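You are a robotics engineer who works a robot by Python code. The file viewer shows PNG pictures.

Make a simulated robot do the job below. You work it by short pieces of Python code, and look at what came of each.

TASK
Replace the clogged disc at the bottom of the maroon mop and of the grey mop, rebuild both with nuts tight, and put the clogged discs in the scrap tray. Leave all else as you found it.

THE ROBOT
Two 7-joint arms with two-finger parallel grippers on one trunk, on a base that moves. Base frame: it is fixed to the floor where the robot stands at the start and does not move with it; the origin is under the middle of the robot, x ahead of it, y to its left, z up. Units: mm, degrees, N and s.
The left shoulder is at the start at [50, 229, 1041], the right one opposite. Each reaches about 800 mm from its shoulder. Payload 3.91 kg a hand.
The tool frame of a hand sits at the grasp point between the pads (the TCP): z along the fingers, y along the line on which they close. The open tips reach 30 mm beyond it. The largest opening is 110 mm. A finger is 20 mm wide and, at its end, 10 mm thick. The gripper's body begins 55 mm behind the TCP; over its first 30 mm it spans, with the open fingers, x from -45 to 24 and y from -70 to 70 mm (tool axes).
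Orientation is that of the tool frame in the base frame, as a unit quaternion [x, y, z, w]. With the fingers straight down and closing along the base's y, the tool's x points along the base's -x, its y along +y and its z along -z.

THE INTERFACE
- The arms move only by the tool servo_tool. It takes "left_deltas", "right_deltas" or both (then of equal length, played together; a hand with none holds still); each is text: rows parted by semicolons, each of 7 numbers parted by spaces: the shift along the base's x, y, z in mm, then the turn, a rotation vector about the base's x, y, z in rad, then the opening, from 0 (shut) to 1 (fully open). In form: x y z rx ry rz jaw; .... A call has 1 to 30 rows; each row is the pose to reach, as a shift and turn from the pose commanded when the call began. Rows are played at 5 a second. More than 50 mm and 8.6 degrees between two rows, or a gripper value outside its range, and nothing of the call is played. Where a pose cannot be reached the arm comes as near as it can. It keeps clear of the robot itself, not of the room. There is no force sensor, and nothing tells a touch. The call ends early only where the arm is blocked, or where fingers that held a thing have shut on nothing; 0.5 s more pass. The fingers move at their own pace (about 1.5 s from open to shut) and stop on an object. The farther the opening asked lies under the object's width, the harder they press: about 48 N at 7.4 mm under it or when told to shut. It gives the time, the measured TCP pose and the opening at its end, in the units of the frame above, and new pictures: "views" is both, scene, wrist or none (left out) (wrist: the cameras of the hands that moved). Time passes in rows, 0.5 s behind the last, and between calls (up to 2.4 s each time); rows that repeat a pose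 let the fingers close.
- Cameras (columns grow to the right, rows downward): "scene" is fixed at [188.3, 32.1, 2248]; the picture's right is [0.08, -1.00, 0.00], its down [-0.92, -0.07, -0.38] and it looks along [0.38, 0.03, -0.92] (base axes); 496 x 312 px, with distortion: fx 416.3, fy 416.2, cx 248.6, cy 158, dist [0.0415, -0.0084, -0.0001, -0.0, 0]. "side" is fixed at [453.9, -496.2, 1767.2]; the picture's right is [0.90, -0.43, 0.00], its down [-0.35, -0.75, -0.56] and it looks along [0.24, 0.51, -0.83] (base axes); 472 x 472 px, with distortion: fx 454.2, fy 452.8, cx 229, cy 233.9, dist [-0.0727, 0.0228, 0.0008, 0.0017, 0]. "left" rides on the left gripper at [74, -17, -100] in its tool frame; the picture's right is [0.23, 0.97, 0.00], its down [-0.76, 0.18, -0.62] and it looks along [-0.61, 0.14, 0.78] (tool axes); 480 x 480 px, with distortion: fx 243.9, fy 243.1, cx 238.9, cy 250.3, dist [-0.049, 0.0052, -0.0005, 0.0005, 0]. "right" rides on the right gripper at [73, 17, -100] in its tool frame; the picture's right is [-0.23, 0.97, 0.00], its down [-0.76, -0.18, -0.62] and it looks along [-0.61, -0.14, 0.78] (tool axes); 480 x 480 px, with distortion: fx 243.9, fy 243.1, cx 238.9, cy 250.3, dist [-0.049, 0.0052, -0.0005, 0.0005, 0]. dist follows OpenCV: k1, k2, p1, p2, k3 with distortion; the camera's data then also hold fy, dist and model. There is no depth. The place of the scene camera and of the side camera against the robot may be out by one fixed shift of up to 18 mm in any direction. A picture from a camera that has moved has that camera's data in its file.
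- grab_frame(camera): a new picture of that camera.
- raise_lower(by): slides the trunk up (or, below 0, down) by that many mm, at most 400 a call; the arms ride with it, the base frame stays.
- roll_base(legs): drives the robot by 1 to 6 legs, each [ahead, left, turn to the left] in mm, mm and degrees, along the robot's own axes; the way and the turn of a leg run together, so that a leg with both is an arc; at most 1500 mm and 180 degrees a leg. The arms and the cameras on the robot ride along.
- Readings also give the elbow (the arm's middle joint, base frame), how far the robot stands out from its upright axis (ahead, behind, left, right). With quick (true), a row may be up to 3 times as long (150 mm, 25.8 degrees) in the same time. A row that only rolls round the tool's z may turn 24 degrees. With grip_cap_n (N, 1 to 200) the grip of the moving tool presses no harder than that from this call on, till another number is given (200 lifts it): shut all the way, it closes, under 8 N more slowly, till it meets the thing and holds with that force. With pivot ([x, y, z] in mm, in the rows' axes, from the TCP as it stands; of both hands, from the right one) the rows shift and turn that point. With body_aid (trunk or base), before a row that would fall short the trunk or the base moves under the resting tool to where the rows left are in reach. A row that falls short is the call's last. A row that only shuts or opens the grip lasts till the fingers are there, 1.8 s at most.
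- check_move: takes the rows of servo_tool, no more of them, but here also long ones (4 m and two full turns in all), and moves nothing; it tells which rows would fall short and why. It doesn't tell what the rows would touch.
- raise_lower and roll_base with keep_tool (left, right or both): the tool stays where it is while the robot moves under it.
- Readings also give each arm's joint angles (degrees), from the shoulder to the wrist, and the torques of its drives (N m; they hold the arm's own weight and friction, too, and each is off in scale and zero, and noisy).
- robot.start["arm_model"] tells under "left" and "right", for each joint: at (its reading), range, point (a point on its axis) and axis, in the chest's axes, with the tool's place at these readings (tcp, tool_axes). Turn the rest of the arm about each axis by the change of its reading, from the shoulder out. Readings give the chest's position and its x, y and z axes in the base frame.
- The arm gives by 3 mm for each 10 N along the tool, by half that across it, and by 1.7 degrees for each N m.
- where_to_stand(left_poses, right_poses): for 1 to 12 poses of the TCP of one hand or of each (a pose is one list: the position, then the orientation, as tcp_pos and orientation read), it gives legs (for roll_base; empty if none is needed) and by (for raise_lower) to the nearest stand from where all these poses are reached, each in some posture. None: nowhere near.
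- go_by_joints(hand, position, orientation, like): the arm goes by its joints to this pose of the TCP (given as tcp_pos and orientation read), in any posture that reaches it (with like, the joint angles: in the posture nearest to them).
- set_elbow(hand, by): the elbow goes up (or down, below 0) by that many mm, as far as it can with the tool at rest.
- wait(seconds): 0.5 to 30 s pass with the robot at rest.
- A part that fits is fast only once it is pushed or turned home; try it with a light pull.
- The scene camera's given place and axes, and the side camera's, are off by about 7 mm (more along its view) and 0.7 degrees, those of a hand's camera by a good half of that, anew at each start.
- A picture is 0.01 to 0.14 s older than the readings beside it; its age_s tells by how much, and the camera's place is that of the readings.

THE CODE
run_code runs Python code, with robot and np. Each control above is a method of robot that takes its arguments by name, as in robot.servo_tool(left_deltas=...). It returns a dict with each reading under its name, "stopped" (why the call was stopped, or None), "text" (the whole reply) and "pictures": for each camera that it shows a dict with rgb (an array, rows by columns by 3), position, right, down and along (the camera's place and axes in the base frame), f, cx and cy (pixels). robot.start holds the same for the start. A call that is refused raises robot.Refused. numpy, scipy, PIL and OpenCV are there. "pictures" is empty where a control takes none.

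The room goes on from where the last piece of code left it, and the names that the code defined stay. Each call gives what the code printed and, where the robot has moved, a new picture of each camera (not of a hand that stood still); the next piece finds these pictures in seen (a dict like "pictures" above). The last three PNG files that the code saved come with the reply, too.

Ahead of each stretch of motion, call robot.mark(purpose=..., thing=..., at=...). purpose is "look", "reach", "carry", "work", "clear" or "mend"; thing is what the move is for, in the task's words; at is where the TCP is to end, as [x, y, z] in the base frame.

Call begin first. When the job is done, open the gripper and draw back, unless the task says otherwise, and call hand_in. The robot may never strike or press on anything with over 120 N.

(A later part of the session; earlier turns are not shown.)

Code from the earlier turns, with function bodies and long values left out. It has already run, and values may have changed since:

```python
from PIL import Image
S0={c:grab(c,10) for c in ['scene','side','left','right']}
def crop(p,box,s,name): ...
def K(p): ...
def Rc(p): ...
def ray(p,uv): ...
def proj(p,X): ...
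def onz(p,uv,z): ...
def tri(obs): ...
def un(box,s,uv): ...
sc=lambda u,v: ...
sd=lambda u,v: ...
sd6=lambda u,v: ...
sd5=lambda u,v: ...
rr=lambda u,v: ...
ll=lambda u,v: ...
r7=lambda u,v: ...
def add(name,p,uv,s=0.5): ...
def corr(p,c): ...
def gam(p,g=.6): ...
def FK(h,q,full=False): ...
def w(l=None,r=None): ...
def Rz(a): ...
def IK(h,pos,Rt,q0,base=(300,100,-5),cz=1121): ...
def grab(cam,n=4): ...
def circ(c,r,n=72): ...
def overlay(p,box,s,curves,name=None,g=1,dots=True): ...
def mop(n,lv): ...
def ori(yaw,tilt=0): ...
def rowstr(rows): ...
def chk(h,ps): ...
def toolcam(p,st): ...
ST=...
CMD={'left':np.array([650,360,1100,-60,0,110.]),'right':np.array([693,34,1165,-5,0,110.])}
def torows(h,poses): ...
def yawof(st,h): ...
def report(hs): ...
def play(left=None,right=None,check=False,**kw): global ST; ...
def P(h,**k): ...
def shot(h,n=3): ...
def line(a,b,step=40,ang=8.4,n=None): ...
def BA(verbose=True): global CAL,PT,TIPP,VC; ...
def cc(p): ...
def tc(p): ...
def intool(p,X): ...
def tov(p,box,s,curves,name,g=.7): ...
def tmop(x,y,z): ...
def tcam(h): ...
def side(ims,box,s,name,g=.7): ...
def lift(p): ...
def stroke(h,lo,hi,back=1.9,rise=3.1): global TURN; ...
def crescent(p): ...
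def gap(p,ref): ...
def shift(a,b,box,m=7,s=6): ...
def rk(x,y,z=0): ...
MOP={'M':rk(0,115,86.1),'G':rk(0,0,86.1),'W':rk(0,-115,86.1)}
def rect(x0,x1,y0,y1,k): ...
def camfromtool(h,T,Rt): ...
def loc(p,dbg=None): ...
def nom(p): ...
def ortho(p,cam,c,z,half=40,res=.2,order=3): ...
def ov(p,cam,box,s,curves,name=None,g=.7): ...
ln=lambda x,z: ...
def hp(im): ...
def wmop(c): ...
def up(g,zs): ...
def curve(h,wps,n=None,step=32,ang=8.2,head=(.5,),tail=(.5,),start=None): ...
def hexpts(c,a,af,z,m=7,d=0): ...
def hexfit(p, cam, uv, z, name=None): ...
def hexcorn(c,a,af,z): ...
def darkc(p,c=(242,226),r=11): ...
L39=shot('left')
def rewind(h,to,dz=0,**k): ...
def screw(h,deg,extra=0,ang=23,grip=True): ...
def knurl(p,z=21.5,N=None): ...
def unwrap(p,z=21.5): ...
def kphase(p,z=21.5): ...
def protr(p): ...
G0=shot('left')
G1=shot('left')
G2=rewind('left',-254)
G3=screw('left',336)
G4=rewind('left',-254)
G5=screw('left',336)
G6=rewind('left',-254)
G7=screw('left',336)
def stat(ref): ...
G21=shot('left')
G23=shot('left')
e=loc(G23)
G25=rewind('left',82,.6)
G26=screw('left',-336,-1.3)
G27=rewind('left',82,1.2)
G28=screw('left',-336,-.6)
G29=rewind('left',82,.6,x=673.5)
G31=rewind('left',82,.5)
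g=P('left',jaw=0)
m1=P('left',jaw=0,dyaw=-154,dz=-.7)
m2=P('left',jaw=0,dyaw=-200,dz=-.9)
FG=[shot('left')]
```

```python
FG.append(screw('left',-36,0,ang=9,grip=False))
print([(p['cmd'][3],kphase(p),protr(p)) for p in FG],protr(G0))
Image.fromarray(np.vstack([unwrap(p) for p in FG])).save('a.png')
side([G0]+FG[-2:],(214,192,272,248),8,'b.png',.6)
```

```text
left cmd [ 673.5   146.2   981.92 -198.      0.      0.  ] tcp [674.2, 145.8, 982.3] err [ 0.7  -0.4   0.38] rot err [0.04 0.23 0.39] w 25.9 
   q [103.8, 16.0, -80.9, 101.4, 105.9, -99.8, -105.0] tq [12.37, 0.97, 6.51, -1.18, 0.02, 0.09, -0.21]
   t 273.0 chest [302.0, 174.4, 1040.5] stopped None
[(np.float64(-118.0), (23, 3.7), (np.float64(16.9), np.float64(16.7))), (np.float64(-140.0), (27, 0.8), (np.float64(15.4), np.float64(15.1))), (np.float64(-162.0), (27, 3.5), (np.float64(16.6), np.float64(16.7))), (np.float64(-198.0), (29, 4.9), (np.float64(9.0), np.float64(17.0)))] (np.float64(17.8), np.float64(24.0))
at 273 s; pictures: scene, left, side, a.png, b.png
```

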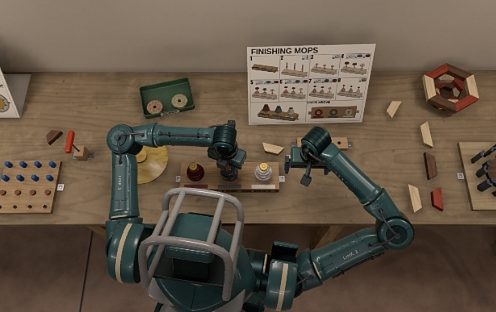

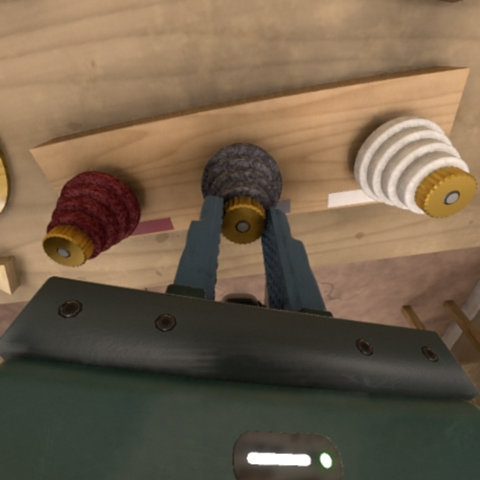

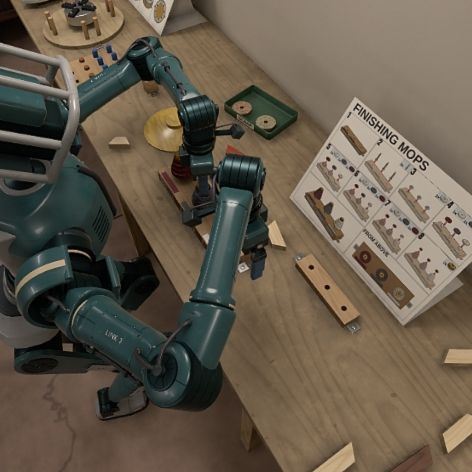

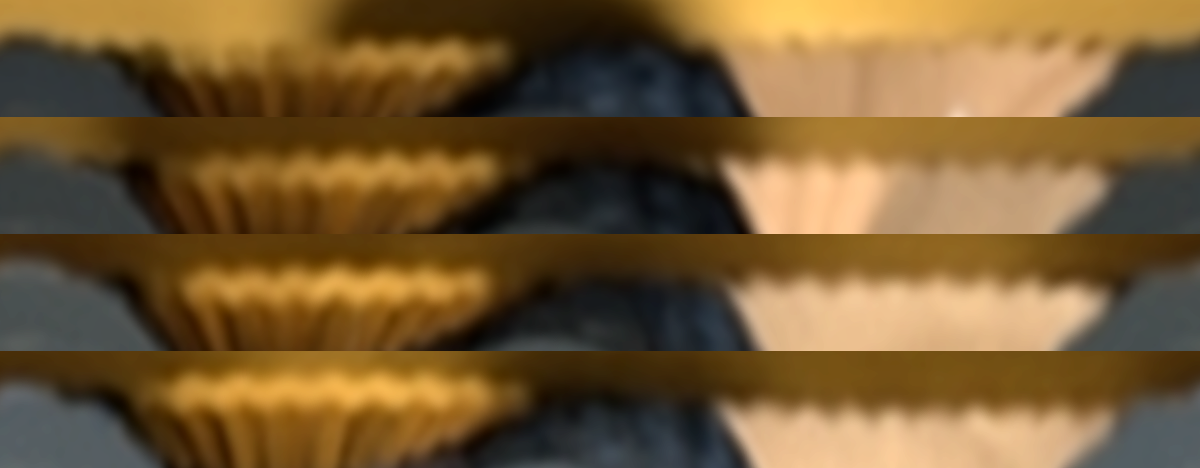

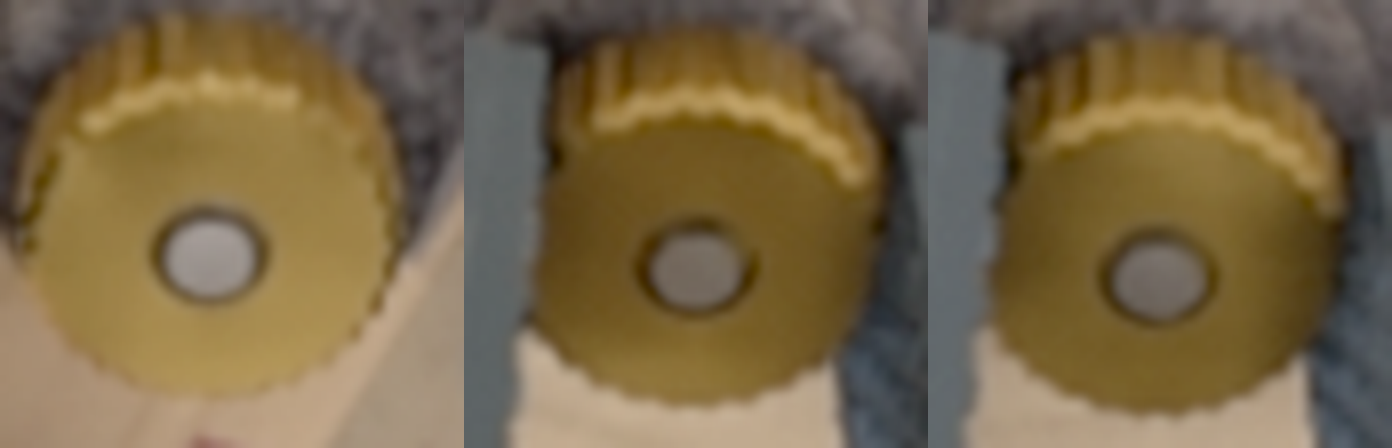

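```python
robot.mark(purpose='clear',thing='nut of the grey mop',at=[660,230,1075])
o=P('left',jaw=45)
play(left=[o]+curve('left',[[673.5,146.5,1008,-198,0,65],[660,230,1075,-185,0,110]],start=o,step=28))
LF=shot('left');SF=grab('scene');DF=grab('side');RF=shot('right')
print(loc(LF))
ov(LF,LF['w'],(170,60,440,210),5,[np.array([MOP[k]]) for k in 'MGW'],'a.png')
Image.fromarray(np.vstack([np.array(Image.fromarray(gam(p)).crop((0,35,496,230)).resize((1240,487),Image.LANCZOS)) for p in(S0['scene'],SF)])).save('b.png')
side([S0['side'],DF],(150,75,310,260),4.5,'c.png')
```

```text
left cmd [ 660.  230. 1075. -185.    0.  110.] tcp [659.2, 229.9, 1072.5] err [-0.8 -0.1 -2.5] rot err [ 0.11 -0.   -0.04] w 108.6 
   q [120.0, 30.1, -82.5, 105.2, 121.8, -103.7, -99.4] tq [10.5, 0.77, 5.57, -2.45, -0.06, 0.1, 0.13]
   t 275.3 chest [301.3, 176.5, 1041.7] stopped None
(array([-0.52, -1.46, -1.1 ,  0.08,  0.06,  0.03]), 258, 0.11)
at 275 s; pictures: scene, left, side, a.png, b.png, c.png
```

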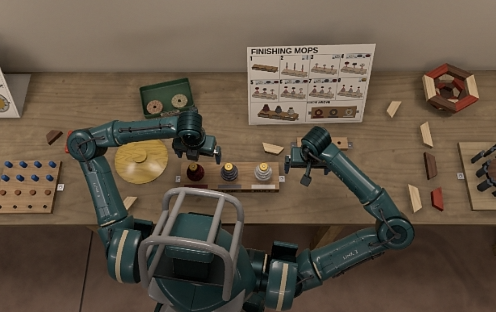

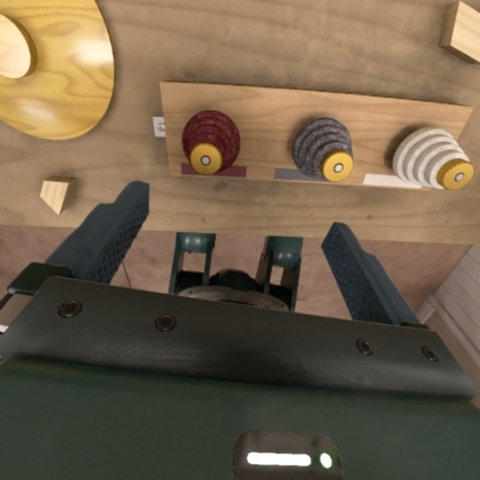

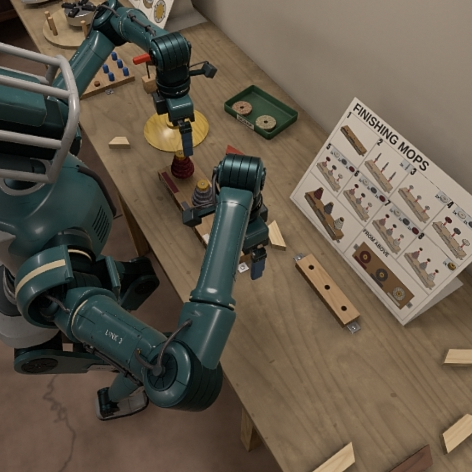

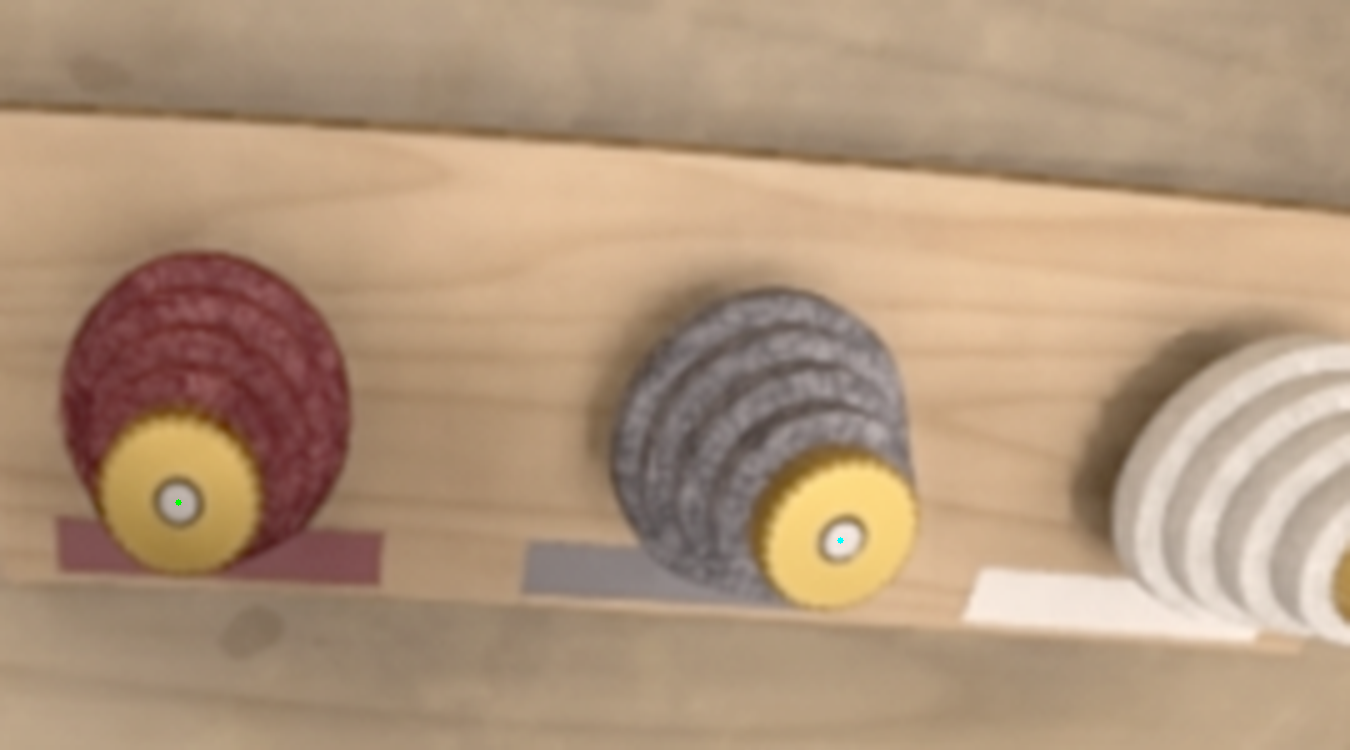

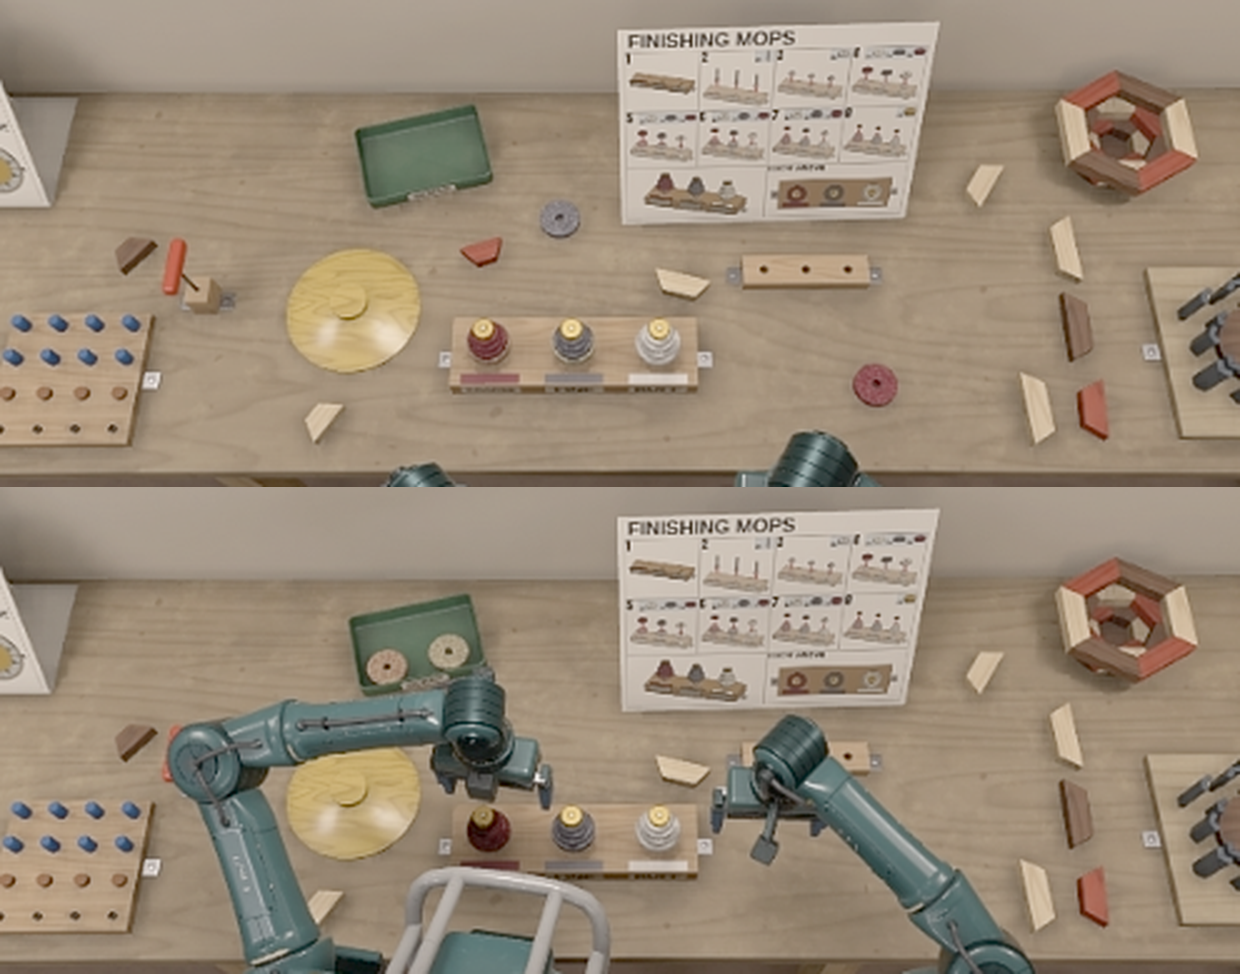

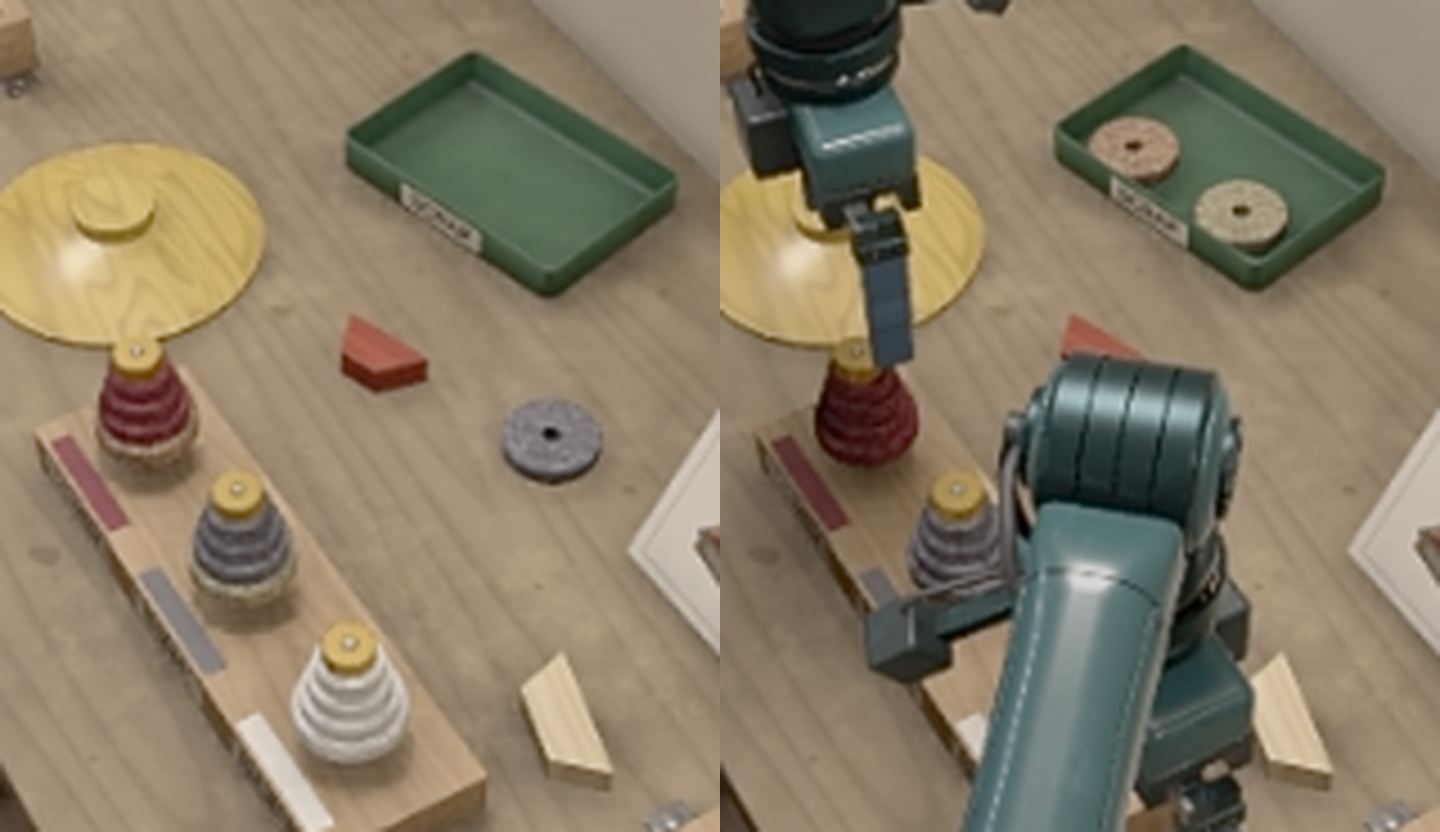

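Request:
hand_in()

```text
Handed in.
```

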